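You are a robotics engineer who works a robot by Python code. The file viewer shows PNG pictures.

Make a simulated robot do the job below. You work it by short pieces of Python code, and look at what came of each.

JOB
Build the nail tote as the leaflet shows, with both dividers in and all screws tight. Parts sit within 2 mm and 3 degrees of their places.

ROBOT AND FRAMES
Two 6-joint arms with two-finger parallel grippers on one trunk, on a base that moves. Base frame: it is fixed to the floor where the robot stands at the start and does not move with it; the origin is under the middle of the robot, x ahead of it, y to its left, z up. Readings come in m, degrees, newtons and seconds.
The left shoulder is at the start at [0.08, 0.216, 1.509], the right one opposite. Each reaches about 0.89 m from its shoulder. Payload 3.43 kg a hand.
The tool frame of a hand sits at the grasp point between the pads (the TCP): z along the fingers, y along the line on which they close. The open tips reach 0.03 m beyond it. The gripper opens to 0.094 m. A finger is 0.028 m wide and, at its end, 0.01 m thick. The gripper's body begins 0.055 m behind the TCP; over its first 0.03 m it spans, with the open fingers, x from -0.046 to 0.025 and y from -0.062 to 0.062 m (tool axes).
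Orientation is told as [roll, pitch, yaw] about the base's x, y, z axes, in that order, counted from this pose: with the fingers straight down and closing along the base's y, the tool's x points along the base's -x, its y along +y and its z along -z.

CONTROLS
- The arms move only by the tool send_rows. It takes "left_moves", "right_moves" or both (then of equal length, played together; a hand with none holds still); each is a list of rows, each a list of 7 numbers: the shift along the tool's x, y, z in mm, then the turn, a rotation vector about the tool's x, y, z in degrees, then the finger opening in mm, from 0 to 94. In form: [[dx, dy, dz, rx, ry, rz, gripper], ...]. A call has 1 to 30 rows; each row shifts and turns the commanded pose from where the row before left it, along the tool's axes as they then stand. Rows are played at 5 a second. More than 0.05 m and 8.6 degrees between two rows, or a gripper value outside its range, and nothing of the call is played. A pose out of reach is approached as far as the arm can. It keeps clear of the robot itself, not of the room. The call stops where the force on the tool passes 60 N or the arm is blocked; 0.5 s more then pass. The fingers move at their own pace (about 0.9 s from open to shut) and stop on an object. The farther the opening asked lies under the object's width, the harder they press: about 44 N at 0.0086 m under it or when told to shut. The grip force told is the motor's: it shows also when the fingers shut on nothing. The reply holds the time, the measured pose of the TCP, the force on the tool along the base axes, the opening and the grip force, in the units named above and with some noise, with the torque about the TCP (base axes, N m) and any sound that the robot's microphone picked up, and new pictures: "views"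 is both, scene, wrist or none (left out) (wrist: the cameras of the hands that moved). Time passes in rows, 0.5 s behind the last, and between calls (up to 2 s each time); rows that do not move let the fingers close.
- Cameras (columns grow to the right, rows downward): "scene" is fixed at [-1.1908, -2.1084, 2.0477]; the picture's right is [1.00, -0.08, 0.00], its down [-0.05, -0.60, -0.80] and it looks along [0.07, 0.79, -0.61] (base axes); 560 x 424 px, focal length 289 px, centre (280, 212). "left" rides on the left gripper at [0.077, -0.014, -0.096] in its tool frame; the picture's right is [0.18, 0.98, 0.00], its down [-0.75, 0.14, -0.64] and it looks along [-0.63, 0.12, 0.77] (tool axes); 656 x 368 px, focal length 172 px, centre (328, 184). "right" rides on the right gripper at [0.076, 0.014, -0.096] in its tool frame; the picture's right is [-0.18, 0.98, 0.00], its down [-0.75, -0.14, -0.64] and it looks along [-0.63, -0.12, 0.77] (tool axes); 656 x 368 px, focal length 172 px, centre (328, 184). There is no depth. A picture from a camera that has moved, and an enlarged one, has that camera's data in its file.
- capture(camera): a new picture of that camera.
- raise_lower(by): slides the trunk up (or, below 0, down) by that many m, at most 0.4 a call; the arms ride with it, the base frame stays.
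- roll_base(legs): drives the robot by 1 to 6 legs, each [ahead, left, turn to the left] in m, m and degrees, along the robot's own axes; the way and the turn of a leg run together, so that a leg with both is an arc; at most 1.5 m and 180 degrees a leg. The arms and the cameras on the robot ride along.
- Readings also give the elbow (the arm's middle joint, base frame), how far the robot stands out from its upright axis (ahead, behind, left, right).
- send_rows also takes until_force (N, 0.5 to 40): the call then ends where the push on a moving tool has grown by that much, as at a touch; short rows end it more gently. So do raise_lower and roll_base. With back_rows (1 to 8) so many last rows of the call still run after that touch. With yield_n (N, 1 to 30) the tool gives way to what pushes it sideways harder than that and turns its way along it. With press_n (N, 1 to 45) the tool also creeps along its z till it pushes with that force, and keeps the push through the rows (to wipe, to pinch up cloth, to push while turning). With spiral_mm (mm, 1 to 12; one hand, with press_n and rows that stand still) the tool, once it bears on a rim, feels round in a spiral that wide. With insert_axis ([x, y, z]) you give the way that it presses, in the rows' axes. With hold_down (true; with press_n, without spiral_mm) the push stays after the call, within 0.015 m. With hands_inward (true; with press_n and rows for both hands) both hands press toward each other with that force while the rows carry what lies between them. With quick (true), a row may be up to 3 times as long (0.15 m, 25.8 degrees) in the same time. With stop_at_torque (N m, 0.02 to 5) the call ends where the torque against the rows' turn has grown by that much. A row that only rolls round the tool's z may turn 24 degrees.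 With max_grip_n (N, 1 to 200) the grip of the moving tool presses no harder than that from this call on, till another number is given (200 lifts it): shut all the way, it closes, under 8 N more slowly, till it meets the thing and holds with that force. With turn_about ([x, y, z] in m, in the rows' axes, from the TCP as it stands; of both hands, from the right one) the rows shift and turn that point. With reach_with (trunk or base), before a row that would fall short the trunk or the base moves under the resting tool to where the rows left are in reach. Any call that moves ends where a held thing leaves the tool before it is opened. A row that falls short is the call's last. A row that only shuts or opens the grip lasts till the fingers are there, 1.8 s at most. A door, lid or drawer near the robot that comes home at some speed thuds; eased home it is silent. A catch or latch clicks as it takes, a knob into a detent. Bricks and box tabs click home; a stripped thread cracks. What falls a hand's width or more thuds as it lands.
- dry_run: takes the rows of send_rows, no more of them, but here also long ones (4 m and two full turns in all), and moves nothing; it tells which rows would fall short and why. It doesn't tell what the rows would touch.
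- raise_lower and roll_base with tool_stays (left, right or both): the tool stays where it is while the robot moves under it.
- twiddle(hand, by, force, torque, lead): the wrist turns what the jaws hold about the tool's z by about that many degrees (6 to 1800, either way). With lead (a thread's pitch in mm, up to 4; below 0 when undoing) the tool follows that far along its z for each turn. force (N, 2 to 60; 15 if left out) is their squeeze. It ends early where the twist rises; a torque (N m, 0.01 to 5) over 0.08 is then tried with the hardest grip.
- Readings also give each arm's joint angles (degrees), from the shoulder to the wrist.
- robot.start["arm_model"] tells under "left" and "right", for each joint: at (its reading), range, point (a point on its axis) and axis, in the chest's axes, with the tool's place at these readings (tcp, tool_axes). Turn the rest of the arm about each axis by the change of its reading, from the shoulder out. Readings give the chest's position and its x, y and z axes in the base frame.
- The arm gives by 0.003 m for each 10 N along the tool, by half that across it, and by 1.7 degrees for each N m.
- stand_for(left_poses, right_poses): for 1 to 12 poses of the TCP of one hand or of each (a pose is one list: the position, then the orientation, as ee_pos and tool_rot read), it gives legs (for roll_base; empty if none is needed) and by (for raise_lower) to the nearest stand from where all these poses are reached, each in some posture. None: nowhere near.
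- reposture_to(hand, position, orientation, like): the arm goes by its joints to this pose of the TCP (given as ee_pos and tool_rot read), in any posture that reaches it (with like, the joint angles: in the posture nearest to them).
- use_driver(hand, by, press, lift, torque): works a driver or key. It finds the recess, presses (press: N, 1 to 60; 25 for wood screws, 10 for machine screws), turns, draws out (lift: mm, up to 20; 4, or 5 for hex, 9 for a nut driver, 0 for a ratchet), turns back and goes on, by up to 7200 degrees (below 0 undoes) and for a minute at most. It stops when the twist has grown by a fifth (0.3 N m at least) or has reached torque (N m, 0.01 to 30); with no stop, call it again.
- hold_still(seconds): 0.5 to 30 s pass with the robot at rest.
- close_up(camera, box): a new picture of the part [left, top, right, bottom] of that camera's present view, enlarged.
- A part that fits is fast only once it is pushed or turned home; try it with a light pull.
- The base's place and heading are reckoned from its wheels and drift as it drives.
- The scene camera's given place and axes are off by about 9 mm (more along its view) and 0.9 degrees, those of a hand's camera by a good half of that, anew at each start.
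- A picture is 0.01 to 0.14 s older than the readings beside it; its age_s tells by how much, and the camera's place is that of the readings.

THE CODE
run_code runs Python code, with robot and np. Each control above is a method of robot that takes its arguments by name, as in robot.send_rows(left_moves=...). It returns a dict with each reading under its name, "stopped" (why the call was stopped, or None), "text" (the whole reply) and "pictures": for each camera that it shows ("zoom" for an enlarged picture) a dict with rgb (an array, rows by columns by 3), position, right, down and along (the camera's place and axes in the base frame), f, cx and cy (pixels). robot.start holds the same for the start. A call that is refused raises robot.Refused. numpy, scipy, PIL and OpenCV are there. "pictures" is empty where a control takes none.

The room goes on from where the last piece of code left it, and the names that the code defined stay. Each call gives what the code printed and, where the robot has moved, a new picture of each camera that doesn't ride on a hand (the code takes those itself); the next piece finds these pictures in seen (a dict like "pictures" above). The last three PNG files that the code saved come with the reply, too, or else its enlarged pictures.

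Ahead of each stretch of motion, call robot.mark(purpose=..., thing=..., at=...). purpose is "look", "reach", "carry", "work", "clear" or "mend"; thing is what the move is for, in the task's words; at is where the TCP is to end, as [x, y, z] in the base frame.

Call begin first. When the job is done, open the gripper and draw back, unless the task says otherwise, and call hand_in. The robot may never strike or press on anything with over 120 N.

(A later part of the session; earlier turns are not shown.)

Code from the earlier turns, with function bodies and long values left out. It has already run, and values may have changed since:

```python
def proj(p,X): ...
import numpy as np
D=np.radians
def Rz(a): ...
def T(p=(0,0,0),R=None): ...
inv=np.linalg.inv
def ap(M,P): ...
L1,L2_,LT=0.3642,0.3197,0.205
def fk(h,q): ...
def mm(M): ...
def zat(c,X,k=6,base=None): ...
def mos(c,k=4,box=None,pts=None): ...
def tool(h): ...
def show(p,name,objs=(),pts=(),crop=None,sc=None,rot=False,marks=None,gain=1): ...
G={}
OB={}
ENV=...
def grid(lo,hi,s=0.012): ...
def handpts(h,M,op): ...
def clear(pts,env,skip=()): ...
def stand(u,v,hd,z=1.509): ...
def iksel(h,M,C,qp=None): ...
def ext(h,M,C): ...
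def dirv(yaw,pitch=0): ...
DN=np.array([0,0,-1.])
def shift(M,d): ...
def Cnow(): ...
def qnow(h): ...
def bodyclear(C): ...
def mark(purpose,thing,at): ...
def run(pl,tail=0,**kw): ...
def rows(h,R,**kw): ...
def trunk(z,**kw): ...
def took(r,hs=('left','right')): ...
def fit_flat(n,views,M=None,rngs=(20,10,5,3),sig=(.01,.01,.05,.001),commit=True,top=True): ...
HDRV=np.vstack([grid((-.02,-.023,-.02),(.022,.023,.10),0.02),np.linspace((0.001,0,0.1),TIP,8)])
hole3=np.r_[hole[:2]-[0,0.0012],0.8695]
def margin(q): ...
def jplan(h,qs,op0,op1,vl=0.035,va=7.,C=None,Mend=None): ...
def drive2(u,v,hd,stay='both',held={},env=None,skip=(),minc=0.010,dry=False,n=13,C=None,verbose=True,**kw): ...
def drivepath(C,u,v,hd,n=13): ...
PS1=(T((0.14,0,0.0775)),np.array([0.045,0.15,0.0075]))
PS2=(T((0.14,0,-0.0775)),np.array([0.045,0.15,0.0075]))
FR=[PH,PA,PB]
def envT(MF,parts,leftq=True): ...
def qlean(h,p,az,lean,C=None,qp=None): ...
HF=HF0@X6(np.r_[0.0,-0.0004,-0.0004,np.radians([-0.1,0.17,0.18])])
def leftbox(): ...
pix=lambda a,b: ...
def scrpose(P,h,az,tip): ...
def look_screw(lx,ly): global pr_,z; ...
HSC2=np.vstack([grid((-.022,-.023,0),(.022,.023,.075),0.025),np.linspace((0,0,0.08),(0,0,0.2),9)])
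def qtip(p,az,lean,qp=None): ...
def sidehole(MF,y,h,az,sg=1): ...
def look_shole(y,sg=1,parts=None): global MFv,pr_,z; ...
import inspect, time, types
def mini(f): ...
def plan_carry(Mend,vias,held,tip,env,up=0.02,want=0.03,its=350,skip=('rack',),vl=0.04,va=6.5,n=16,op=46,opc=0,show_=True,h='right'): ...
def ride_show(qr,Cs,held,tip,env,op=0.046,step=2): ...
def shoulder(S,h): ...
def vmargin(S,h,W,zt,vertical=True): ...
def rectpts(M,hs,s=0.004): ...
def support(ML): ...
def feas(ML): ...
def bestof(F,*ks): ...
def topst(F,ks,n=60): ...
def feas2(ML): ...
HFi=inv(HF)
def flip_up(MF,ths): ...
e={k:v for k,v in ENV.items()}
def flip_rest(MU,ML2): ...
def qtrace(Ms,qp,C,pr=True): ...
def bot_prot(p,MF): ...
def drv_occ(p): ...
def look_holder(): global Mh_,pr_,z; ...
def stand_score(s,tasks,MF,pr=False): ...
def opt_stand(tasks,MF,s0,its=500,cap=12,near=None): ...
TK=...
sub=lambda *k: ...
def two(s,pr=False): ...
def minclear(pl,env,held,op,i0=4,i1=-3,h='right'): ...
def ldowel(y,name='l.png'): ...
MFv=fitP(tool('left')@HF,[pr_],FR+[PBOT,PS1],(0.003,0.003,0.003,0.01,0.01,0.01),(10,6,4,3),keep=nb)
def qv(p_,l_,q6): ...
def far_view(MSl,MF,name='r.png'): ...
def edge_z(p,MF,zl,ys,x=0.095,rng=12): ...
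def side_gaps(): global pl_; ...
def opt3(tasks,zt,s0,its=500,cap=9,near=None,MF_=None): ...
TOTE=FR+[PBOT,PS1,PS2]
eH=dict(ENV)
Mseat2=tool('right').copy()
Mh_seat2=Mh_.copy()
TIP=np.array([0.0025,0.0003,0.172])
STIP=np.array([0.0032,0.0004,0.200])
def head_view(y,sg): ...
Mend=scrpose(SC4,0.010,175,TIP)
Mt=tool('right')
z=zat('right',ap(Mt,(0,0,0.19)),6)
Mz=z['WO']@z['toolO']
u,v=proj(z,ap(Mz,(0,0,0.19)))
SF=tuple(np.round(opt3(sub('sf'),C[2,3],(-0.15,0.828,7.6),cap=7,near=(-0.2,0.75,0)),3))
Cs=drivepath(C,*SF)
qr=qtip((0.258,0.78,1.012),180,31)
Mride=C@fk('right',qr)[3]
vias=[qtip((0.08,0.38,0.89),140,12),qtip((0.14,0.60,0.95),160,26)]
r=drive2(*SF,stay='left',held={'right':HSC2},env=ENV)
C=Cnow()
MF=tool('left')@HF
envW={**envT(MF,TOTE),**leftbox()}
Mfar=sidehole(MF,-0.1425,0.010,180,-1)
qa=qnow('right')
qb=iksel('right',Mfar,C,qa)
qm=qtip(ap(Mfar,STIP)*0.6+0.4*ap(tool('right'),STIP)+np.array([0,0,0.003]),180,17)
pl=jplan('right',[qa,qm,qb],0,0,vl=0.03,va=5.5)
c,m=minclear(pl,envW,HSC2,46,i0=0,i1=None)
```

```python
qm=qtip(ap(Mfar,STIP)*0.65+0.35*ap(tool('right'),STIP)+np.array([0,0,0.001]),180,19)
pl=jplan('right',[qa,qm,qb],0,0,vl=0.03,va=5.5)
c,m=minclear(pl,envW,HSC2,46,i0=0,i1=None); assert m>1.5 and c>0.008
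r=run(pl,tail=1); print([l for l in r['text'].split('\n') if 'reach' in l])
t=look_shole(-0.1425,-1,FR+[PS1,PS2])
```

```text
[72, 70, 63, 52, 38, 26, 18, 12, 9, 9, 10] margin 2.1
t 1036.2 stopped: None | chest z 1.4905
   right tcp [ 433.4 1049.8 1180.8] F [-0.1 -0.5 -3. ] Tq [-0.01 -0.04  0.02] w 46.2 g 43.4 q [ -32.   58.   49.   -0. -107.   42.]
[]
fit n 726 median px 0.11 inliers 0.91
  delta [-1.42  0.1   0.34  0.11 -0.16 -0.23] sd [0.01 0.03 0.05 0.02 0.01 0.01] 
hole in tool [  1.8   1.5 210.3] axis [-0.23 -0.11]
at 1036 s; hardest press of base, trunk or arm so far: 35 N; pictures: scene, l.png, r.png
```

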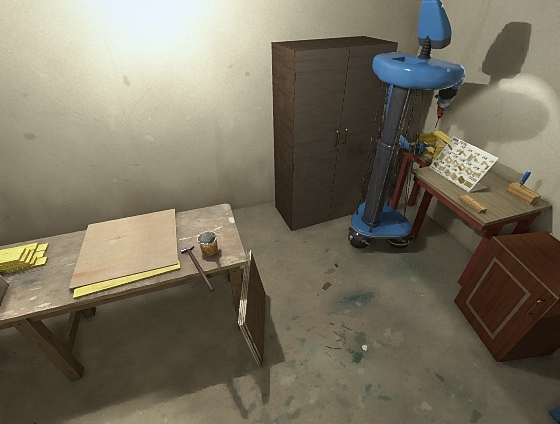

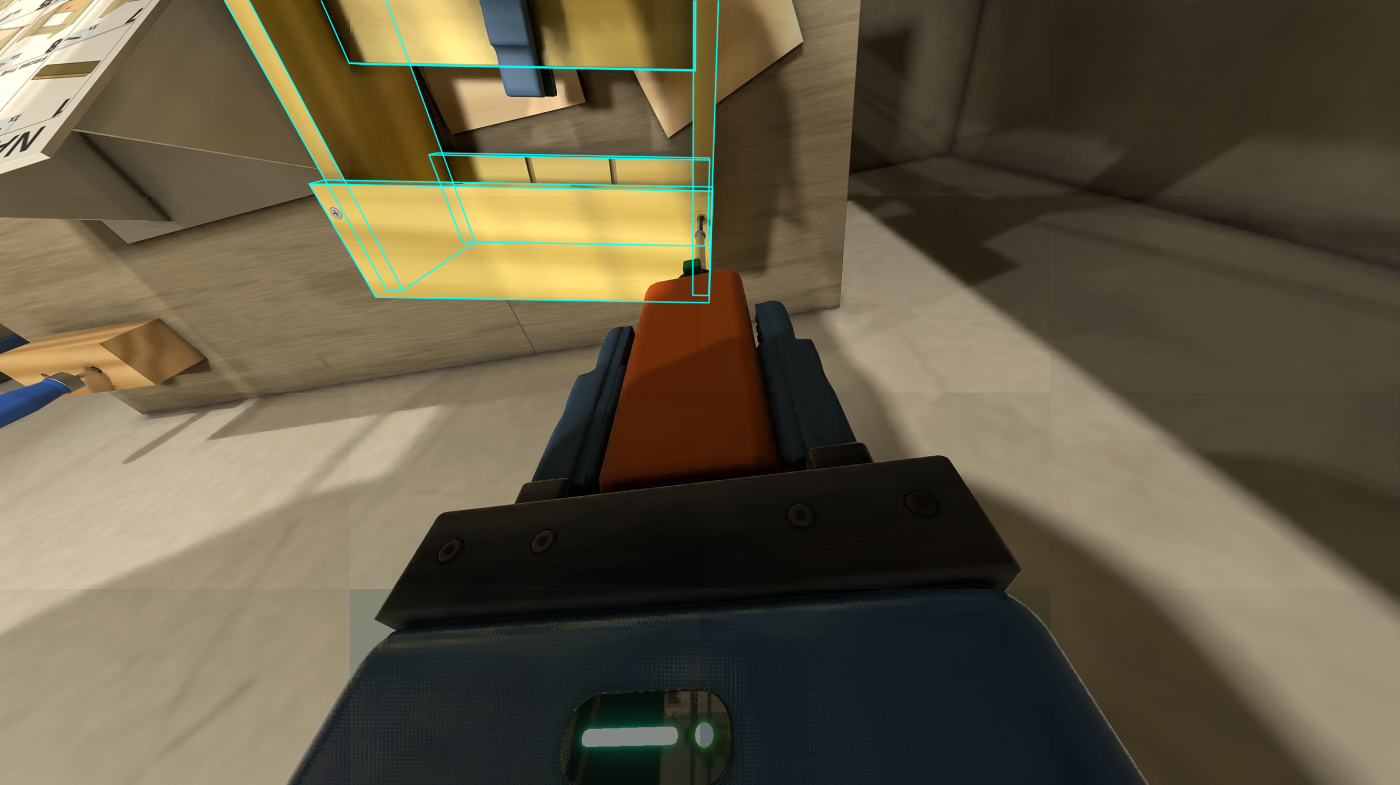

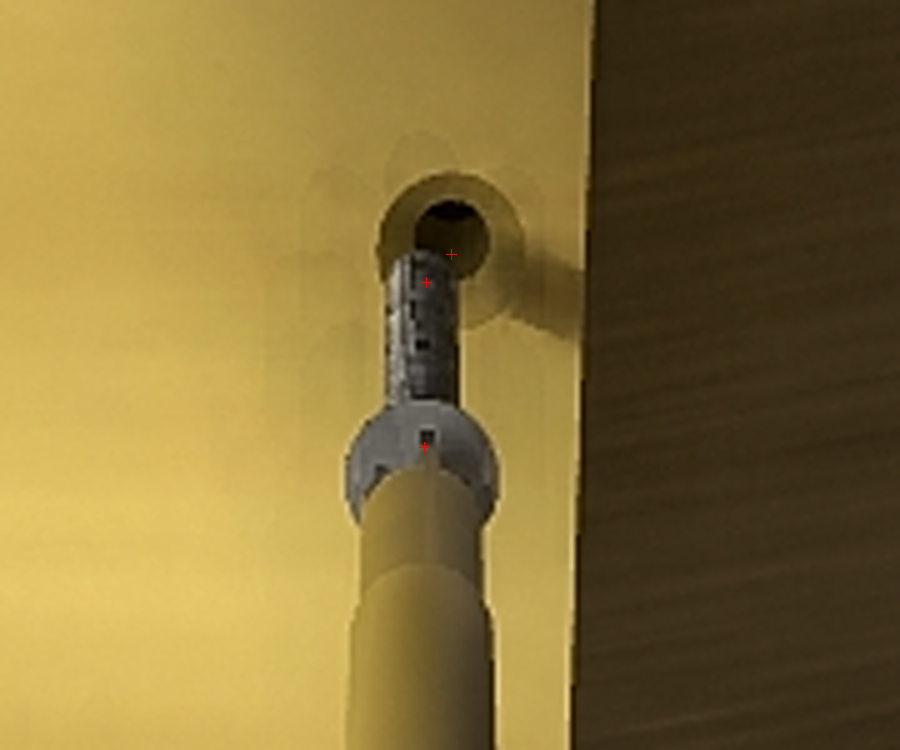

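```python
rows('right',[[-1.0,1.1,1.5,0,0,0,0],[0,0,0,0,0,0,0]])
t=look_shole(-0.1425,-1,FR+[PS1,PS2])
P=ap(MFv,(0.095,-0.1425,-0.07)); z=zat('right',P,6); u,v=proj(z,P)
show(z,'l.png',pts=[ap(MFv,(0.095,y,zz)) for y in (-0.135,-0.15) for zz in (-0.07,-0.085)],crop=(u-70,v-50,u+70,v+50),sc=6,gain=1.5)
```

```text
t 1036.7 stopped: None | chest z 1.4905
   right tcp [ 435.3 1050.9 1179.2] F [-0.7  0.4 -3.5] Tq [ 0.02 -0.02  0.  ] w 46.2 g 44.1 q [ -32.   58.   48.   -0. -106.   43.]
fit n 737 median px 0.11 inliers 0.91
  delta [ 0.55  0.1   0.36  0.2   0.03 -0.28] sd [0.01 0.03 0.05 0.02 0.01 0.01] 
hole in tool [  2.7   0.4 208. ] axis [-0.11 -0.26]
at 1037 s; hardest press of base, trunk or arm so far: 35 N; pictures: scene, r.png, l.png
```

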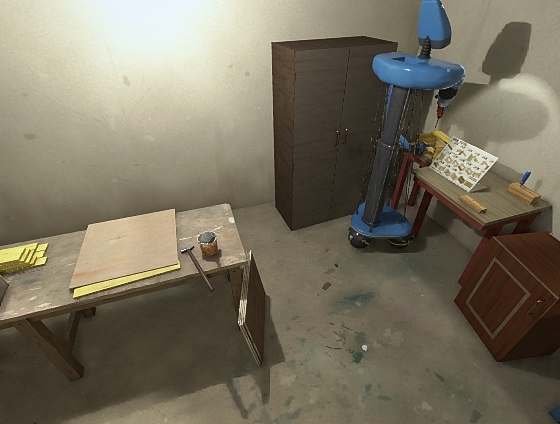

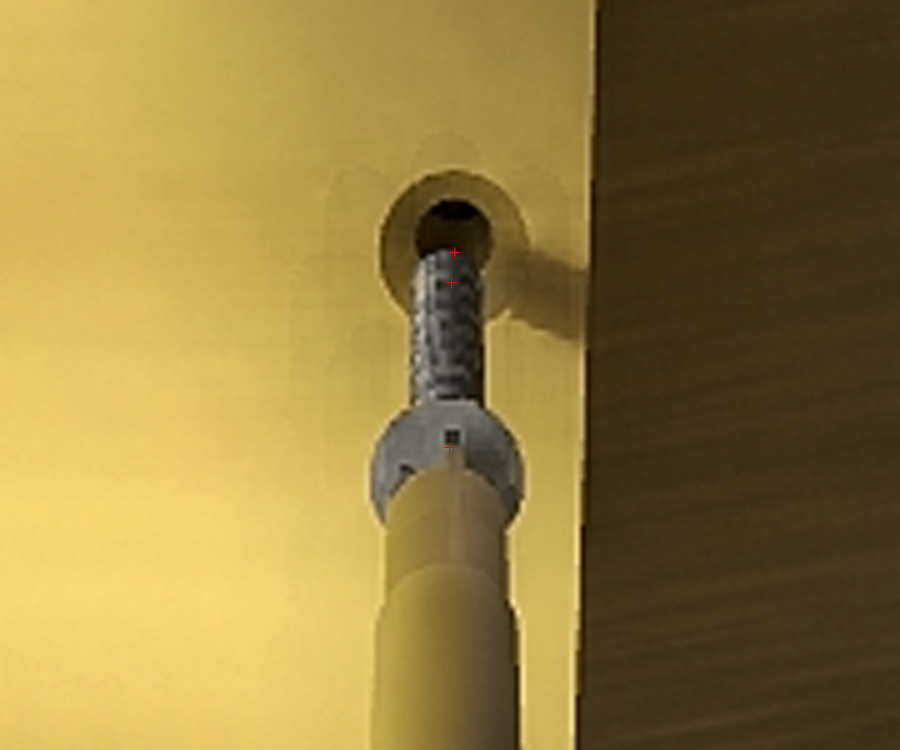

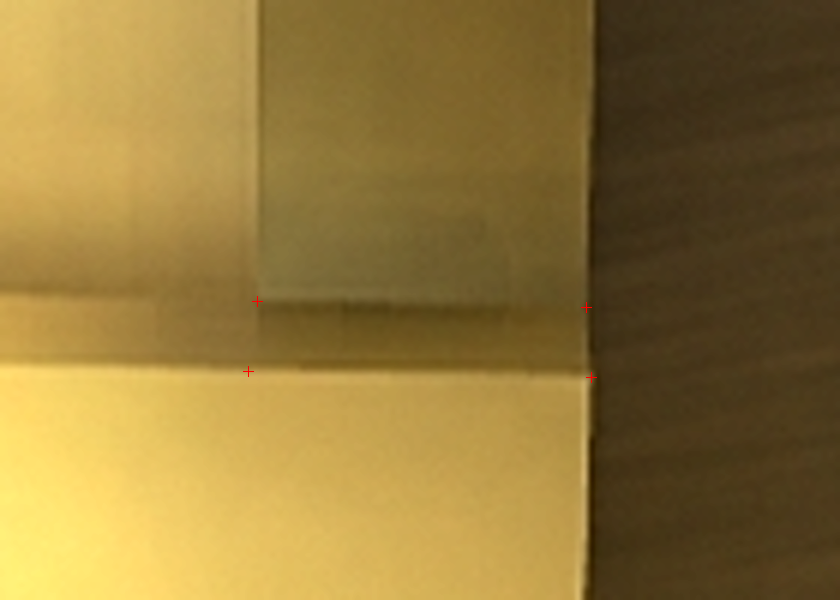

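```python
mark('work','drive the far screw of the back side',tool('right')[:3,3]-np.array([0,0,0.04]))
r=took(robot.use_driver(hand='right',by=3600,press=25,lift=15),['right','left']); print(r['stopped'])
head_view(-0.1425,-1)
```

```text
t 1065.9 stopped: the driver has come to a stand: the screw is home, or wants a harder push | chest z 1.4905
   right tcp [ 433.2 1050.7 1141.3] F [ 1.   0.3 -3.5] Tq [-0.03 -0.08  0.  ] w 46.2 g 43.5 q [ -32.   56.   45.    0. -101.   41.]
   left tcp [304.9 932.9 886.3] F [-2.3 -0.5 -4.5] Tq [0.04 0.03 0.08] w 22.0 g 44.3 q [-27.  -3.  51.   7.  42.  85.]
   > turned: 0.0
the driver has come to a stand: the screw is home, or wants a harder push
tip [0.4311 1.0514 0.9693] face [0.4328 1.0505 0.971 ]
at 1066 s; hardest press of base, trunk or arm so far: 35 N; pictures: scene, r.png
```

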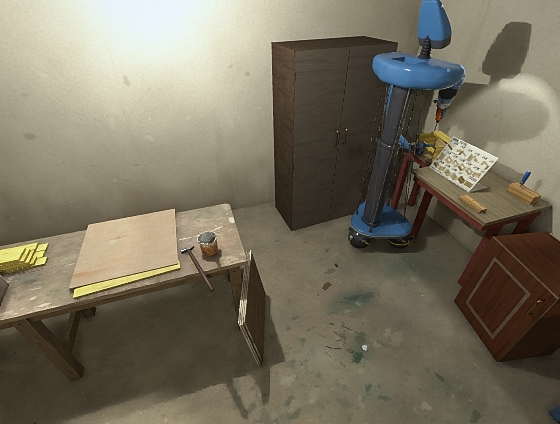

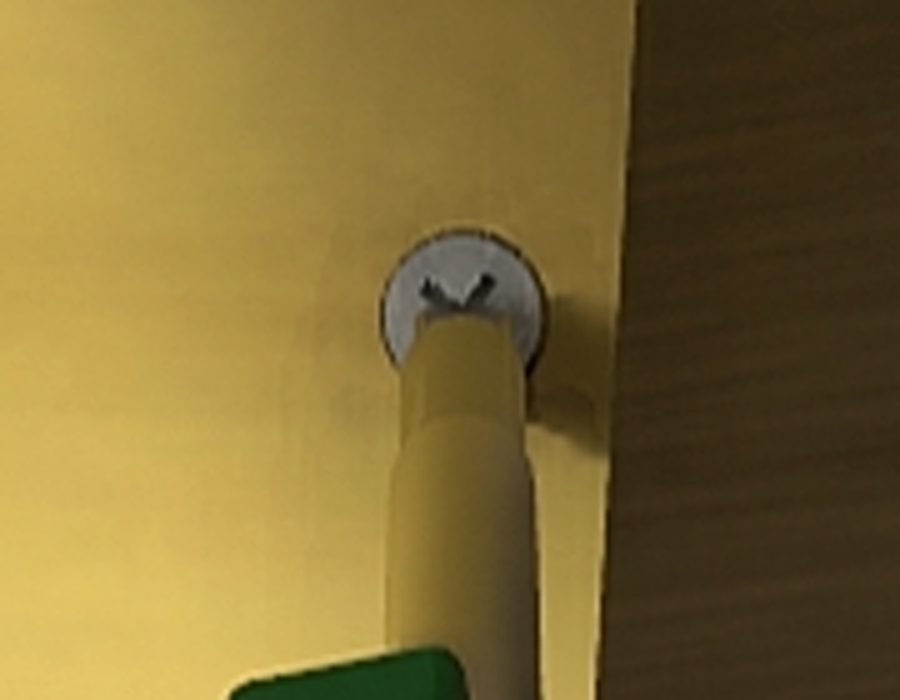

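```python
MF=tool('left')@HF; print(mm(MF))
hsD=OB['div1'][1]; DVS=grid(-hsD,hsD,0.012)
def MUp(c,psi):
    x=DN; zz=-dirv(psi); return T((c[0],c[1],0.985),np.stack([x,np.cross(zz,x),zz],1))
def divgoal(MU,y,up=0.0):   # divider frame: x = down, y = along its length toward the robot, z = x cross y
    return MU@T((0.1365-up,y,0),np.array([[1,0,0],[0,0,-1],[0,1,0.]]))
LAMD,AD,DEPD=20,0.043,0.016
def pinchH(lam=LAMD,a=AD,dep=DEPD):   # tool pose in the divider frame
    c,s=np.cos(D(lam)),np.sin(D(lam)); z_=np.array([c,-s,0]); x_=np.array([s,c,0])
    return T(np.array([-0.032+dep,a,0])-0.03*z_,np.stack([x_,np.cross(z_,x_),z_],1))
def faceH(side,b=-0.012,over=0.005):  # left tool in the divider frame; hand on the side z*side, camera toward +y
    z_=np.array([0,0,-side*1.0]); x_=np.array([0,1.0,0])
    return T(np.array([0,b,side*(0.003-over)])-0.03*z_,np.stack([x_,np.cross(z_,x_),z_],1))
MU=MUp((0.485,0.915),-6); Gd=divgoal(MU,0.045); print(Gd[:3,:3], mm(Gd@pinchH()))
eU={**envT(MU,TOTE)}; eU['easel']=e['easel']; eU.pop('t3')
print('seated',clear(handpts('right',Gd@pinchH(),0.006),eU), 'open 24',clear(handpts('right',Gd@pinchH(),0.024),eU),'handle',clear(handpts('right',Gd@pinchH(),0.024),{'h':eU['t0']}))
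```

```text
[290.59 934.93 886.38 178.95 -18.79  -0.14]
[[ 0.     -0.9945  0.1045]
 [ 0.      0.1045  0.9945]
 [-1.      0.      0.    ]] [427.33 875.81 892.69   8.37 159.8   -1.48]
seated (0.0041, ('fing', 't4')) open 24 (0.0041, ('fing', 't4')) handle (0.0198, ('body', 'h'))
at 1066 s; hardest press of base, trunk or arm so far: 35 N; pictures: none, as the robot has not moved
```

```python
def flatdiv(Mo,sg):  # divider frame when lying: z up, y along sg*its long axis
    return Mo@T(R=Rz(0 if sg>0 else 180))
def hand_over(MU,y,back=0.19,up=0.11): return shift(divgoal(MU,y,up),MU[:3,2]*back)
def evalS(s,MU,pr=False):
    Cs=stand(*s); ms={}; 
    def q_(h,M,qp,key):
        q=iksel(h,M,Cs,np.array(qp,float))
        ms[key]=-50 if q is None else min(margin(q),(0.677-ext(h,M,Cs))*400)
        if pr: print('  ',key,None if q is None else np.round(q),round(ms[key],1))
        return q
    q_('left',MF@HFi,[-25,0,50,0,40,90],'lie'); q_('left',MU@HFi,[-25,40,50,0,-90,90],'up'); q_('left',shift(MU@HFi,[0,0,0.05]),[-25,40,50,0,-90,90],'up+')
    for n in ('div1','div2'):
        q_('left',flatdiv(OB[n][0],1)@faceH(1),[-10,20,70,0,-90,90],n)
    for y in (0.045,-0.045):
        Hd=hand_over(MU,y)
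        q_('left',Hd@faceH(1),[10,10,90,-90,-90,0],'pres%d'%np.sign(y))
        q_('right',Hd@pinchH(),[-30,10,100,0,-90,30],'take%d'%np.sign(y))
        q_('right',shift(Hd@pinchH(),[0,0,0.04]),[-30,10,100,0,-90,30],'pre%d'%np.sign(y))
        q_('right',divgoal(MU,y,0.0765)@pinchH(),[-30,10,100,0,-90,30],'entry%d'%np.sign(y))
        q_('right',divgoal(MU,y)@pinchH(),[-30,10,100,0,-90,30],'seat%d'%np.sign(y))
    ms['body']=(bodyclear(Cs)[0]-0.015)*400
    if pr: print('   body',ms['body'])
    return min(ms.values())
def inplane(ush,h):
    yaw=np.arctan2(MF[1,0],MF[0,0]); vs=MF[1,3]+(ush-MF[0,3])*np.tan(yaw); o=Rz(h)@np.array([0.0797,0.2156,0]); return (ush-o[0],vs-o[1],h)
res=[]
for ush in (-0.14,-0.12,-0.10,-0.08,-0.06):
    for h in (-5,0,5,10,15):
        for zt in (1.49,1.46,1.43,1.40):
            s=inplane(ush,h)+(zt,); res.append((round(evalS(s,MU),1),np.round(s,3).tolist()))
res.sort(reverse=True); print(res[:8]); print([x for x in res if x[1][3]==1.49][:3]); evalS(res[0][1],MU,True)
```

```text
[(-1.1, [-0.201, 0.805, 5.0, 1.4]), (-1.5, [-0.141, 0.792, 10.0, 1.43]), (-1.5, [-0.161, 0.796, 5.0, 1.43]), (-2.3, [-0.181, 0.8, 5.0, 1.4]), (np.float64(-2.4), [-0.141, 0.793, 15.0, 1.43]), (np.float64(-2.4), [-0.161, 0.796, 10.0, 1.43]), (np.float64(-2.4), [-0.181, 0.8, 5.0, 1.43]), (-2.6, [-0.141, 0.792, 5.0, 1.46])]
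[(-50, [-0.081, 0.781, 15.0, 1.49]), (-50, [-0.101, 0.785, 15.0, 1.49]), (-50, [-0.101, 0.783, 10.0, 1.49])]
   lie [-17. -11.  79.   0.  21.  90.] 18.8
   up [-15.  55.  32.  -0. -88.  94.] 1.3
   up+ [-15.  54.  44.  -0. -98.  94.] 7.3
   div1 [  0.  21.  68.   0. -89. -73.] 25.6
   div2 [-26.  21.  69.   0. -90. -70.] 25.4
   pres1 [   6.   24.   49.   85. -107.  -18.] 8.4
   take1 [ -43.   14.  109.  -17. -110.   47.] 5.4
   pre1 [ -43.   17.  113.  -18. -116.   45.] -1.0
   entry1 [-27.  32.  73. -12. -89.  36.] 25.8
   seat1 [-27.  32.  60. -12. -76.  39.] 20.1
   pres-1 [  16.   35.   30.   78. -114.  -27.] 0.5
   take-1 [ -50.   25.   92.  -18. -106.   54.] 4.4
   pre-1 [ -50.   27.   96.  -19. -112.   52.] 3.4
   entry-1 [-34.  45.  50. -14. -81.  45.] 12.1
   seat-1 [-34.  50.  27. -16. -63.  50.] -0.7
   body 32.519999999999996
at 1066 s; hardest press of base, trunk or arm so far: 35 N; pictures: none, as the robot has not moved
```

```python
def HOpose(u,v,z,psi): return T((u,v,z),divgoal(MUp((0,0),psi),0)[:3,:3])
DVP=np.vstack([rectpts(*OB['div1'],0.01),rectpts(*OB['div2'],0.01)])
def evalX(x,pr=False,free=False):
    s=inplane(x[0],x[1])+(x[2],); MU=MUp(x[3:5],x[5]); Hd=HOpose(*x[6:10]); Cs=stand(*s); ms={}
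    def q_(h,M,qp,key):
        q=iksel(h,M,Cs,np.array(qp,float))
        ms[key]=-30-(ext(h,M,Cs)-0.68)*400 if q is None else min(margin(q),(0.677-ext(h,M,Cs))*400)
        if pr: print('  ',key,None if q is None else np.round(q),round(ms[key],1))
    q_('left',MF@HFi,[-25,0,50,0,40,90],'lie'); q_('left',MU@HFi,[-25,40,50,0,-90,90],'up'); q_('left',shift(MU@HFi,[0,0,0.06]),[-25,40,50,0,-90,90],'up+')
    for n in ('div1','div2'): q_('left',flatdiv(OB[n][0],1)@faceH(1),[-10,20,70,0,-90,90],n)
    q_('left',Hd@faceH(1),[10,10,90,90,-90,0],'pres')
    q_('right',Hd@pinchH(),[-30,10,100,0,-90,30],'take'); q_('right',shift(Hd@pinchH(),[0,0,0.03]),[-30,10,100,0,-90,30],'pre')
    for y in (0.045,-0.045):
        q_('right',divgoal(MU,y,0.0765)@pinchH(),[-30,10,100,0,-90,30],'entry%d'%np.sign(y))
        q_('right',shift(divgoal(MU,y,0.0765)@pinchH(),MU[:3,2]*0.09),[-30,10,100,0,-90,30],'out%d'%np.sign(y))
        q_('right',divgoal(MU,y)@pinchH(),[-30,10,100,0,-90,30],'seat%d'%np.sign(y))
    ms['body']=(bodyclear(Cs)[0]-0.012)*400
    L=ap(inv(MU),DVP); ms['divs']=(np.hypot(np.maximum(abs(L[:,1])-0.15,0),np.maximum(abs(L[:,2])-0.085,0)).min()-0.01)*400
    cr=ap(MU,[(0,a,b) for a in (-0.15,0.15) for b in (-0.085,0.085)]); ms['edge']=min(0.62-cr[:,0].max(),cr[:,1].min()-0.725)*400
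    eU=envT(MU,TOTE); eU['easel']=e['easel']
    ms['hoc']=(min(clear({'d':(ap(Hd,DVS),0)},eU)[0],clear(handpts('left',Hd@faceH(1),0.08),eU)[0],clear(handpts('right',Hd@pinchH(),0.024),eU)[0])-0.015)*400
    if pr: print(np.round(s,3),{k:round(ms[k],1) for k in ('body','divs','edge','hoc')})
    return min(ms.values())
x=np.array([-0.11,5,1.42,0.48,0.905,-6,0.29,0.90,0.92,-6]); sgx=np.array([0.012,3,0.012,0.008,0.008,3,0.012,0.012,0.012,5])
rng=np.random.default_rng(0); b=evalX(x); t0=time.time()
for i in range(1500):
    c=x+rng.normal(size=10)*sgx*(rng.random(10)<0.5)*(0.15+0.85*(1-i/1500)); v=evalX(c)
    if v>b: x,b=c,v
    if time.time()-t0>100: break
print(i,b,np.round(x,3)); evalX(x,True); XD=x.copy()
```

```text
1499 8.749148335496878 [-0.097  5.536  1.391  0.506  0.904 -2.617  0.304  0.94   0.919 25.128]
   lie [-17. -18.  87.  -0.  21.  90.] 24.3
   up [-16.  48.  49.  -0. -97.  98.] 10.6
   up+ [ -16.   49.   57.   -0. -106.   98.] 8.8
   div1 [  1.  14.  81.   0. -94. -75.] 20.5
   div2 [-27.  13.  82.   0. -95. -69.] 20.3
   pres [ 18.   1.  76.  90. -89. -14.] 23.0
   take [ -45.    9.  110.   -8. -100.   22.] 9.0
   pre [ -45.   11.  113.   -9. -105.   22.] 9.2
   entry1 [-27.  28.  81. -11. -93.  33.] 22.1
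   out1 [ -34.   17.   98.  -13. -100.   37.] 14.7
   seat1 [-27.  27.  70. -11. -80.  35.] 27.1
   entry-1 [-34.  39.  64. -13. -87.  41.] 19.8
   out-1 [-41.  27.  83. -15. -97.  46.] 12.9
   seat-1 [-34.  39.  49. -14. -73.  45.] 10.9
[-0.156  0.795  5.536  1.391] {'body': 15.8, 'divs': np.float64(8.7), 'edge': np.float64(8.9), 'hoc': 14.3}
at 1066 s; hardest press of base, trunk or arm so far: 35 N; pictures: none, as the robot has not moved
```

```python
C=Cnow(); zt=C[2,3]; Wl=ap(MF,(0.0144-LT,0,0)); Pd=Mseat2[:3,3]
def f2(s,pr=False):
    S=np.array([s]); m=[vmargin(S,'left',Wl,zt,False)[0],vmargin(S,'left',Wl,zt-0.075,False)[0],vmargin(S,'right',Pd+[0,0,LT+0.075],zt)[0],vmargin(S,'right',Pd+[0,0,LT+0.085],zt-0.075+0.0)[0]+99,vmargin(S,'right',Pd+[-0.075,0,LT+0.018],zt-0.075)[0],(bodyclear(stand(*s,zt))[0]-0.015)*400]
    if pr: print(np.round(s,3),np.round(m,1))
    return min(5.5,min(m))-6*np.linalg.norm((np.array(s)-[-0.156,0.8,8])*[1,1,0.005])
rng=np.random.default_rng(0); s=np.array([-0.15,0.585,10]); b=f2(s)
for i in range(500):
    c=s+rng.normal(size=3)*[0.015,0.015,3]*(0.1+0.9*(1-i/500)); v=f2(c)
    if v>b: s,b=c,v
f2(s,True); S2=tuple(np.round(s,3)); C2=stand(*S2,zt); Cs=drivepath(C,*S2)
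envW={**envT(MF,TOTE),**leftbox()}; envW['easel']=e['easel']; envW['blue']=eH['blue']
C=C2; qpark=qtip((0.49,0.088,1.025),180,36,qp=np.array([46,30,90,0,-100,-20])); C=Cnow(); print(np.round(qpark),margin(qpark))
ride_show(qpark,Cs,HDRV,TIP,envW)
Mpark=C@fk('right',qpark)[3]
vias=[qtip((0.47,0.90,1.02),180,24),qtip((0.49,0.60,1.04),180,36)]
plA=plan_carry(Mpark,vias,HDRV,TIP,envW,up=0.02,want=0.05,skip=(),vl=0.045,va=7,n=24)
```

```text
[-0.146  0.631  8.493] [ 10.8   9.5   5.5 107.8   8.2   5.6]
[ 41.  17. 118.  -0. -99. -39.] 15.734719308104275
[0.4836 0.3006 1.048 ] (0.0914, ('held', 'leaf')) (0.3152, ('upper', 'upper'))
[0.483  0.2667 1.048 ] (0.0803, ('held', 'blue')) (0.3152, ('upper', 'upper'))
[0.4821 0.2327 1.048 ] (0.057, ('held', 'blue')) (0.3152, ('upper', 'upper'))
[0.4811 0.1988 1.048 ] (0.0485, ('held', 'blue')) (0.3152, ('upper', 'upper'))
[0.4798 0.1648 1.048 ] (0.0486, ('held', 'blue')) (0.3152, ('upper', 'upper'))
[0.4784 0.1309 1.048 ] (0.0615, ('held', 'blue')) (0.3152, ('upper', 'upper'))
[0.4768 0.097  1.048 ] (0.0866, ('held', 'blue')) (0.3152, ('upper', 'upper'))
[ -32.   57.   47.   -0. -104.   41.] [ 41.  17. 118.  -0. -99. -39.]
vpath cost 0.861 ends 0.018 0.091
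right 20 rows; margin 2.9 (8, array([ -14.,   20.,  119.,   -7., -112.,   21.])) max step 16 ext 0.656 clear (0.0052, ('held', 't5'), 0) end q [ 41.  17. 118.  -0. -99. -39.]
[0.431 1.051 0.976] lean 0 13.2 (0.0052, ('held', 't5'))
[0.431 1.051 0.989] lean 0 11.2 (0.0182, ('held', 't5'))
[0.447 1.042 0.993] lean 4 10.2 (0.0219, ('held', 't5'))
[0.473 1.015 1.004] lean 10 8.1 (0.0337, ('held', 't5'))
[0.488 0.978 1.019] lean 16 6.2 (0.048, ('held', 't5'))
[0.494 0.938 1.03 ] lean 21 4.8 (0.0613, ('held', 't5'))
[0.495 0.896 1.038] lean 24 3.8 (0.0711, ('held', 't5'))
[0.492 0.853 1.04 ] lean 26 3.2 (0.0757, ('held', 't5'))
[0.487 0.809 1.037] lean 27 2.9 (0.0748, ('held', 't5'))
[0.481 0.765 1.03 ] lean 27 3.0 (0.0701, ('held', 't5'))
[0.474 0.721 1.021] lean 27 3.4 (0.0671, ('held', 't5'))
[0.467 0.677 1.01 ] lean 26 4.2 (0.0818, ('held', 'leaf'))
[0.464 0.632 1.001] lean 26 5.3 (0.0743, ('held', 'leaf'))
[0.464 0.585 0.996] lean 26 6.7 (0.0701, ('held', 'leaf'))
[0.47  0.535 0.997] lean 28 8.3 (0.0715, ('held', 'leaf'))
[0.477 0.484 1.003] lean 29 9.9 (0.0762, ('held', 'leaf'))
[0.483 0.432 1.013] lean 31 11.6 (0.0819, ('held', 'leaf'))
[0.486 0.379 1.026] lean 33 13.3 (0.0873, ('held', 'leaf'))
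[0.485 0.327 1.04 ] lean 35 14.9 (0.0902, ('held', 'leaf'))
[0.483 0.301 1.048] lean 36 15.7 (0.0909, ('held', 'leaf'))
20 every row is in reach
at 1066 s; hardest press of base, trunk or arm so far: 35 N; pictures: scene
```

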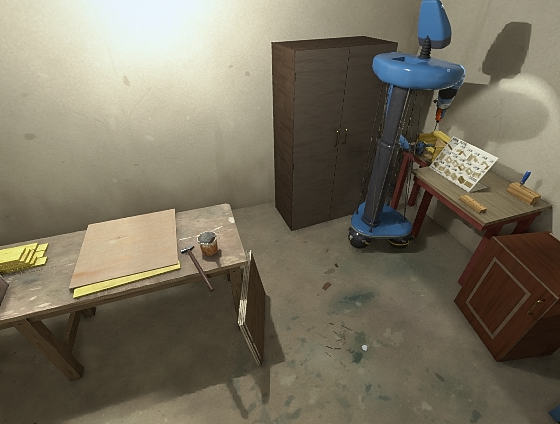

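```python
mark('carry','driver to its holder',Pd)
r=run(plA,tail=1); assert not r['stopped']
r=drive2(*S2,stay='left',held={'right':HDRV},env=ENV); print(r['stopped'],[l for l in r['text'].split('\n') if 'reach' in l])
print(mm(tool('left')@HF))
pr_=mos('right',4); pr_['occ']=drv_occ(pr_)+[eH['blue']]
Mh_=fit_flat('holder',[pr_],M=Mh_seat2,commit=False,rngs=(14,8,5,3))
hw=ap(Mh_@inv(OB['holder'][0]),hole3); hw[2]=0.8695
show(pr_,'l.png',objs=[(Mh_,OB['holder'][1])],pts=[hw])
C=Cnow(); dH=Mh_@inv(OB['holder'][0]); azd=np.degrees(np.arctan2(Mseat2[1,0],Mseat2[0,0]))
Mtop=scrpose(hw,0.009,azd,(0.0022,-0.0003,0.172))
eH=dict(ENV); eH['blue']=(dH@ENV['blue'][0],ENV['blue'][1]); eH['holder']=(Mh_,OB['holder'][1])
qa=qnow('right'); qb=iksel('right',Mtop,C,qa)
qm=qtip(hw+np.array([0.0,-0.003,0.045]),azd,18,qp=qa)
pl=jplan('right',[qa,qm,qb],0,0,vl=0.035,va=6.5)
c,m=minclear(pl,eH,HDRV,46,i0=0,i1=None); print(np.round(qb))
```

```text
t 1070.5 stopped: None | chest z 1.4905
   right tcp [ 400.6  349.2 1183.5] F [ 0.2  0.6 -2.5] Tq [ 0.02  0.04 -0.01] w 46.2 g 43.8 q [ 42.  17. 117.  -0. -99. -39.]
drive leg [-0.019 -0.181] -1.9 worst (0.0241, ('body', 'b2'), 'left', np.float64(0.0)) margin (np.float64(11.8), 'left', np.float64(0.0), array([-27.,  -3.,  50.,   7.,  42.,  85.])) ext 0.649 apart (0.3152, ('upper', 'upper')) {'left': array([ 22.,  -2.,  50., -53.,  57., 126.]), 'right': array([ 42.,  17., 117.,  -0., -99., -39.])}
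t 1074.7 stopped: None | chest z 1.4892
   left tcp [304.3 933.1 885.6] F [-1.5 -1.8 -4.3] Tq [ 0.02 -0.07 -0.24] w 22.0 g 43.8 q [ 22.  -2.  50. -54.  57. 127.]
   right tcp [ 394.   150.5 1183.5] F [ 0.2  0.7 -4. ] Tq [ 0.01  0.02 -0.02] w 46.2 g 44.2 q [ 42.  17. 117.   0. -99. -39.]
   base now [-148.06  632.16 1489.2     0.02    0.03    8.45]
None []
[ 290.02  935.35  885.77 -178.9    19.72    0.35]
fit n 93 median px 0.04 inliers 1.00
holder [487.92 144.13 834.39   0.     0.    -2.35] moved [-0.84  0.93  0.05 -2.33] sd [0.06 0.03 0.03 0.11]
[74, 60, 37, 34, 33, 15, 9] margin 14.6
[ 41.  50.  41.   0. -91. -30.]
at 1075 s; hardest press of base, trunk or arm so far: 35 N; pictures: scene, l.png
```

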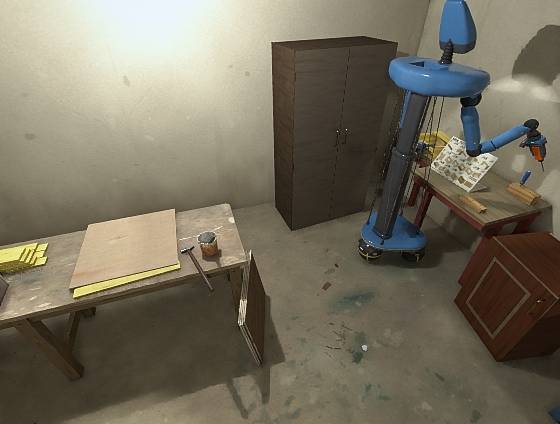

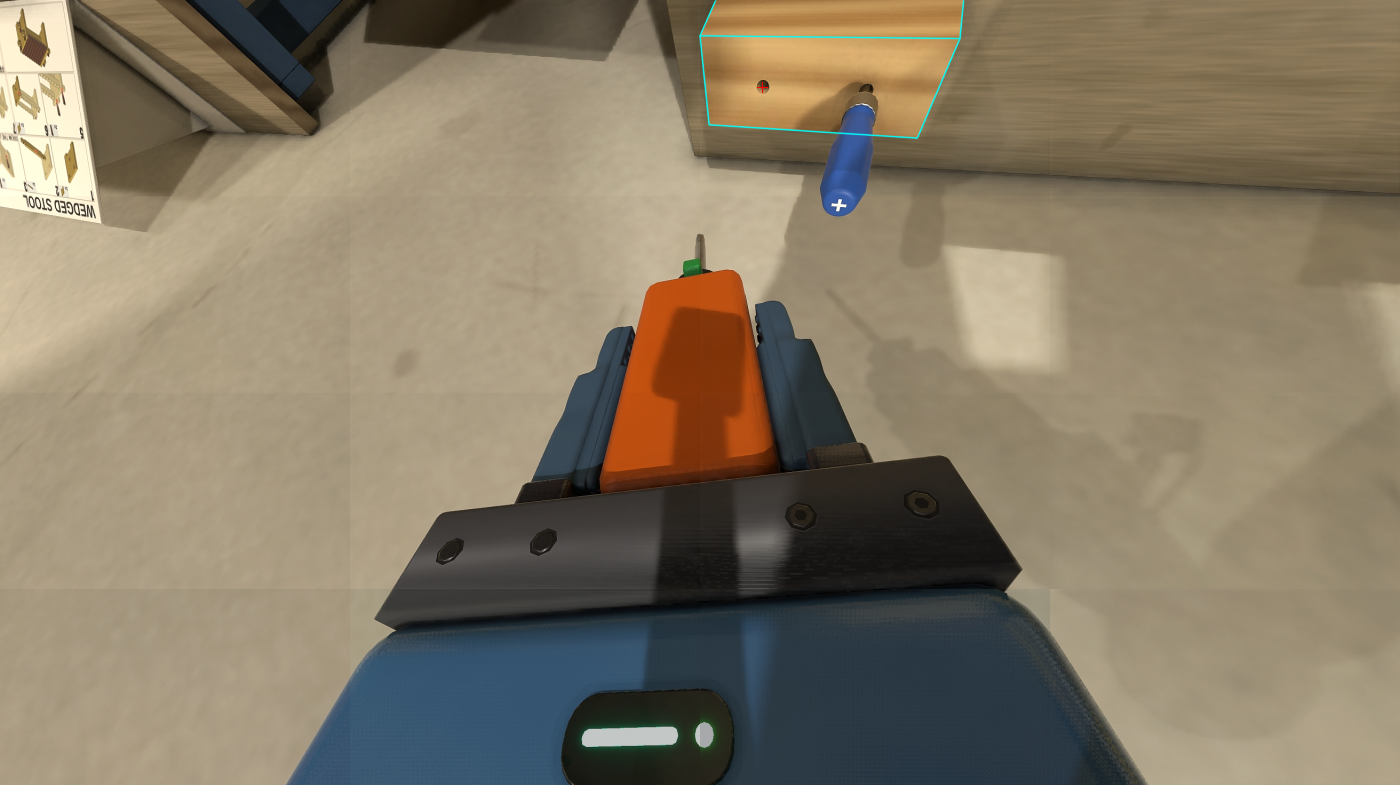

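```python
r=run(pl,tail=1)
t=look_holder()
```

```text
t 1076.7 stopped: None | chest z 1.4893
   right tcp [ 488.   100.2 1052.5] F [ 0.2 -0.4 -2.7] Tq [ 0.    0.02 -0.02] w 46.2 g 43.2 q [ 41.  50.  42.  -0. -92. -30.]
fit n 79 median px 0.07 inliers 0.99
holder [488.62 142.88 836.31   0.     0.    -2.38] moved [ 0.71 -1.26 -0.03  1.91] sd [0.02 0.04 0.02 0.1 ]
hole in tool [  1.5  -0.4 181.4] tilt [-0.05 -0.07]
at 1077 s; hardest press of base, trunk or arm so far: 35 N; pictures: scene, r.png
```

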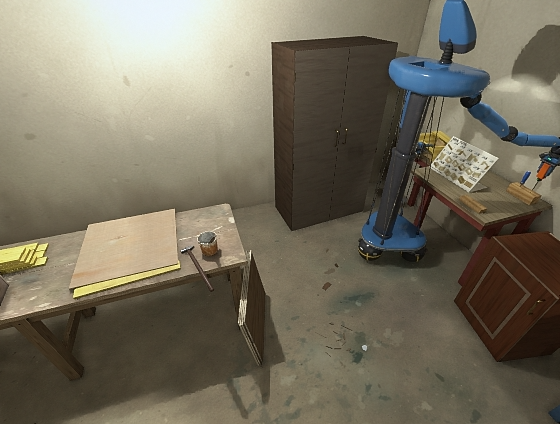

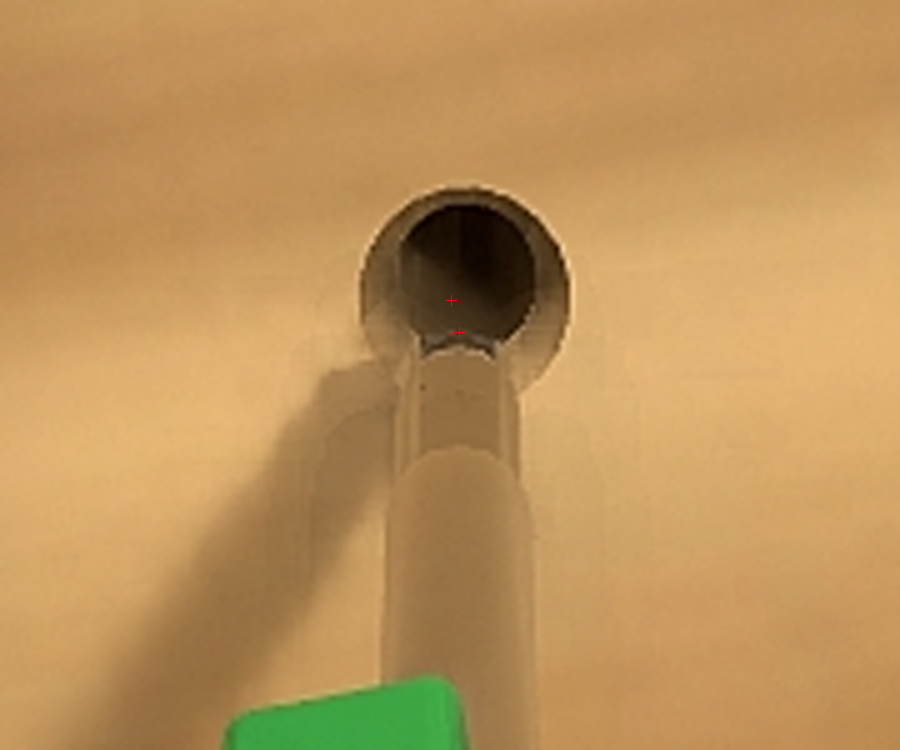

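```python
mark('carry','driver into its holder',np.r_[tool('right')[:2,3],0.9765])
zc=G['r']['chest position'][2]
r=trunk(zc-0.068,tool_stays='left',until_force=15); print(r['stopped'],[l for l in r['text'].split('\n') if 'reach' in l])
if not r['stopped'] and tool('right')[2,3]<0.99:
    r=rows('right',[[0,0,2.5,0,0,0,0]]*5,until_force=4)
```

```text
t 1081.4 stopped: None | chest z 1.4214
   left tcp [302.9 933.6 885. ] F [ 1.5 -0.4 -5.6] Tq [0.06 0.02 0.02] w 22.0 g 44.2 q [ 22. -11.  75. -65.  49. 144.]
   right tcp [488.6 100.8 984.3] F [-0.9  0.1 -2.3] Tq [ 0.01  0.12 -0.03] w 46.2 g 44.6 q [ 41.  50.  42.  -0. -92. -30.]
None []
t 1083.0 stopped: stopped in row 5 (right hand): the force on the tool changed by as much as was asked; the commanded pose now lies on the row's line, as far along as the tool got | chest z 1.4217
   right tcp [487.1 102.  976.9] F [-0.8 -0.6 -1.8] Tq [-0.01 -0.05  0.01] w 46.2 g 43.4 q [ 41.  50.  41.   0. -90. -30.]
   > stopped in row 5 (right hand): the force on the tool changed by as much as was asked; the commanded pose now lies on the row's line, as far along as the tool got
at 1083 s; hardest press of base, trunk or arm so far: 35 N; pictures: scene
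```

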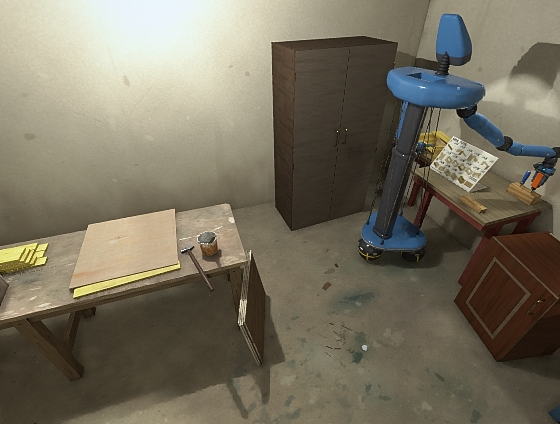

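```python
MF=tool('left')@HF; zt=Cnow()[2,3]
x=XD.copy(); x[2]=zt; sg2=sgx.copy(); sg2[2]=0; rng=np.random.default_rng(0); b=evalX(x)
for i in range(1200):
    c=x+rng.normal(size=10)*sg2*(rng.random(10)<0.5)*(0.15+0.85*(1-i/1200)); v=evalX(c)
    if v>b: x,b=c,v
print(b,np.round(x,3)); evalX(x,True); XD=x.copy()
```

```text
8.828549101183158 [-0.084  5.536  1.422  0.506  0.902 -2.505  0.33   0.978  0.931 42.662]
   lie [-18. -17.  80.  -0.  27.  90.] 24.0
   up [-17.  45.  48.  -0. -94.  99.] 10.4
   up+ [ -17.   46.   58.   -0. -104.   99.] 11.1
   div1 [  1.  12.  78.   0. -90. -75.] 25.4
   div2 [-28.  12.  78.   0. -90. -68.] 22.8
   pres [ 22.  -5.  78.  94. -75. -17.] 15.9
   take [-42.  12. 102.  -2. -94.   4.] 12.5
   pre [-42.  13. 106.  -2. -99.   4.] 12.5
   entry1 [-27.  25.  81. -11. -89.  34.] 25.5
   out1 [-34.  14.  98. -13. -96.  39.] 18.7
   seat1 [-27.  25.  68. -12. -76.  36.] 26.9
   entry-1 [-35.  35.  64. -13. -84.  42.] 19.4
   out-1 [-42.  24.  82. -15. -93.  47.] 12.3
   seat-1 [-35.  37.  47. -14. -70.  46.] 9.5
[-0.143  0.798  5.536  1.422] {'body': 9.8, 'divs': np.float64(8.9), 'edge': np.float64(8.8), 'hoc': 10.2}
at 1083 s; hardest press of base, trunk or arm so far: 35 N; pictures: none, as the robot has not moved
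```

```python
C=Cnow(); SV=inplane(XD[0],XD[1]); CV=stand(*SV,zt); Cs=drivepath(C,*SV)
Mt=tool('right'); eH['drv']=(T((Mt[0,3],Mt[1,3],0.95),Rz(azd)),np.array([0.02,0.023,0.08]))
envW={**envT(MF,TOTE),**leftbox(),**{k:eH[k] for k in ('drv','blue','holder')}}; envW['easel']=e['easel']
qr=qlean('right',(0.47,0.125,1.125),180,20,qp=qnow('right')); print(np.round(qr),margin(qr))
ride_show(qr,Cs,None,(0,0,0.03),envW,op=0.064)
Mu=shift(Mt,[0,0,0.085]); qu=iksel('right',Mu,C,qnow('right'))
pj=jplan('right',np.linspace(qu,qr,4),64,50,vl=0.035,va=7)
P=[(shift(Mt,[0,0,h]),64) for h in (0.015,0.048,0.08)]+pj[1]['right']; pl=({'right':Mt},{'right':P})
c,m=minclear(pl,envW,None,None,i0=0,i1=None); assert c>0.005 and m>2
mark('clear','driver',P[-1][0][:3,3])
rows('right',[[0,0,0,0,0,0,64]])
r=run(pl,tail=1); assert not r['stopped']
ENV['drv']=eH['drv']
r=drive2(*SV,stay='left',env=ENV); print(r['stopped'],[l for l in r['text'].split('\n') if 'reach' in l])
MF=tool('left')@HF; print(mm(MF))
pr_=mos('right',4); show(pr_,'l.png')
```

```text
[  40.   37.   91.    0. -108.  -33.] 7.484605439968107
[0.479  0.1197 1.0974] (0.0626, ('fing', 'drv')) (0.3152, ('upper', 'upper'))
[0.4746 0.1419 1.0974] (0.0696, ('fing', 'drv')) (0.3152, ('upper', 'upper'))
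[0.4704 0.1642 1.0974] (0.0705, ('fing', 'drv')) (0.3152, ('upper', 'upper'))
[0.4664 0.1864 1.0974] (0.0754, ('fing', 'drv')) (0.3152, ('upper', 'upper'))
[0.4625 0.2088 1.0974] (0.0848, ('fing', 'drv')) (0.3152, ('upper', 'upper'))
[0.4589 0.2311 1.0974] (0.0984, ('fore', 'leaf')) (0.3152, ('upper', 'upper'))
[0.4554 0.2535 1.0974] (0.0994, ('fore', 'leaf')) (0.3152, ('upper', 'upper'))
[9, 9, 9, 12, 28, 49, 61] margin 7.5
t 1083.9 stopped: None | chest z 1.4218
   right tcp [488.7  99.2 977. ] F [ 0.3 -0.2  0.5] Tq [-0.02  0.03  0.01] w 64.2 g 0.2 q [ 41.  50.  41.   0. -90. -30.]
t 1086.1 stopped: None | chest z 1.4218
   right tcp [ 470.5  123.3 1125.8] F [-0.  -0.1  0. ] Tq [-0.03  0.07 -0.01] w 55.1 g 0.0 q [  40.   37.   90.    0. -107.  -33.]
drive leg [0.024 0.163] -2.9 worst (0.0234, ('body', 'b2'), 'left', np.float64(0.0)) margin (np.float64(9.8), 'left', np.float64(0.17), array([ 17., -13.,  77., -60.,  44., 141.])) ext 0.586 apart (0.3152, ('upper', 'upper')) {'left': array([-18., -17.,  80.,   0.,  27.,  90.]), 'right': array([  40.,   37.,   90.,    0., -107.,  -33.])}
t 1090.2 stopped: None | chest z 1.4226
   left tcp [303.6 932.5 885.3] F [ 0.6 -0.8 -4.3] Tq [-0.13 -0.09  0.21] w 22.0 g 43.5 q [-18. -17.  80.   2.  27.  89.]
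   right tcp [ 451.   256.5 1125.2] F [-0.5 -0.3  0.7] Tq [-0.05 -0.01  0.  ] w 50.1 g 0.0 q [  40.   37.   90.    0. -107.  -33.]
   base now [-142.01  794.06 1422.6     0.01    0.03    5.85]
None []
[289.29 934.61 885.46 179.01 -18.82  -0.24]
at 1090 s; hardest press of base, trunk or arm so far: 35 N; pictures: scene, l.png
```

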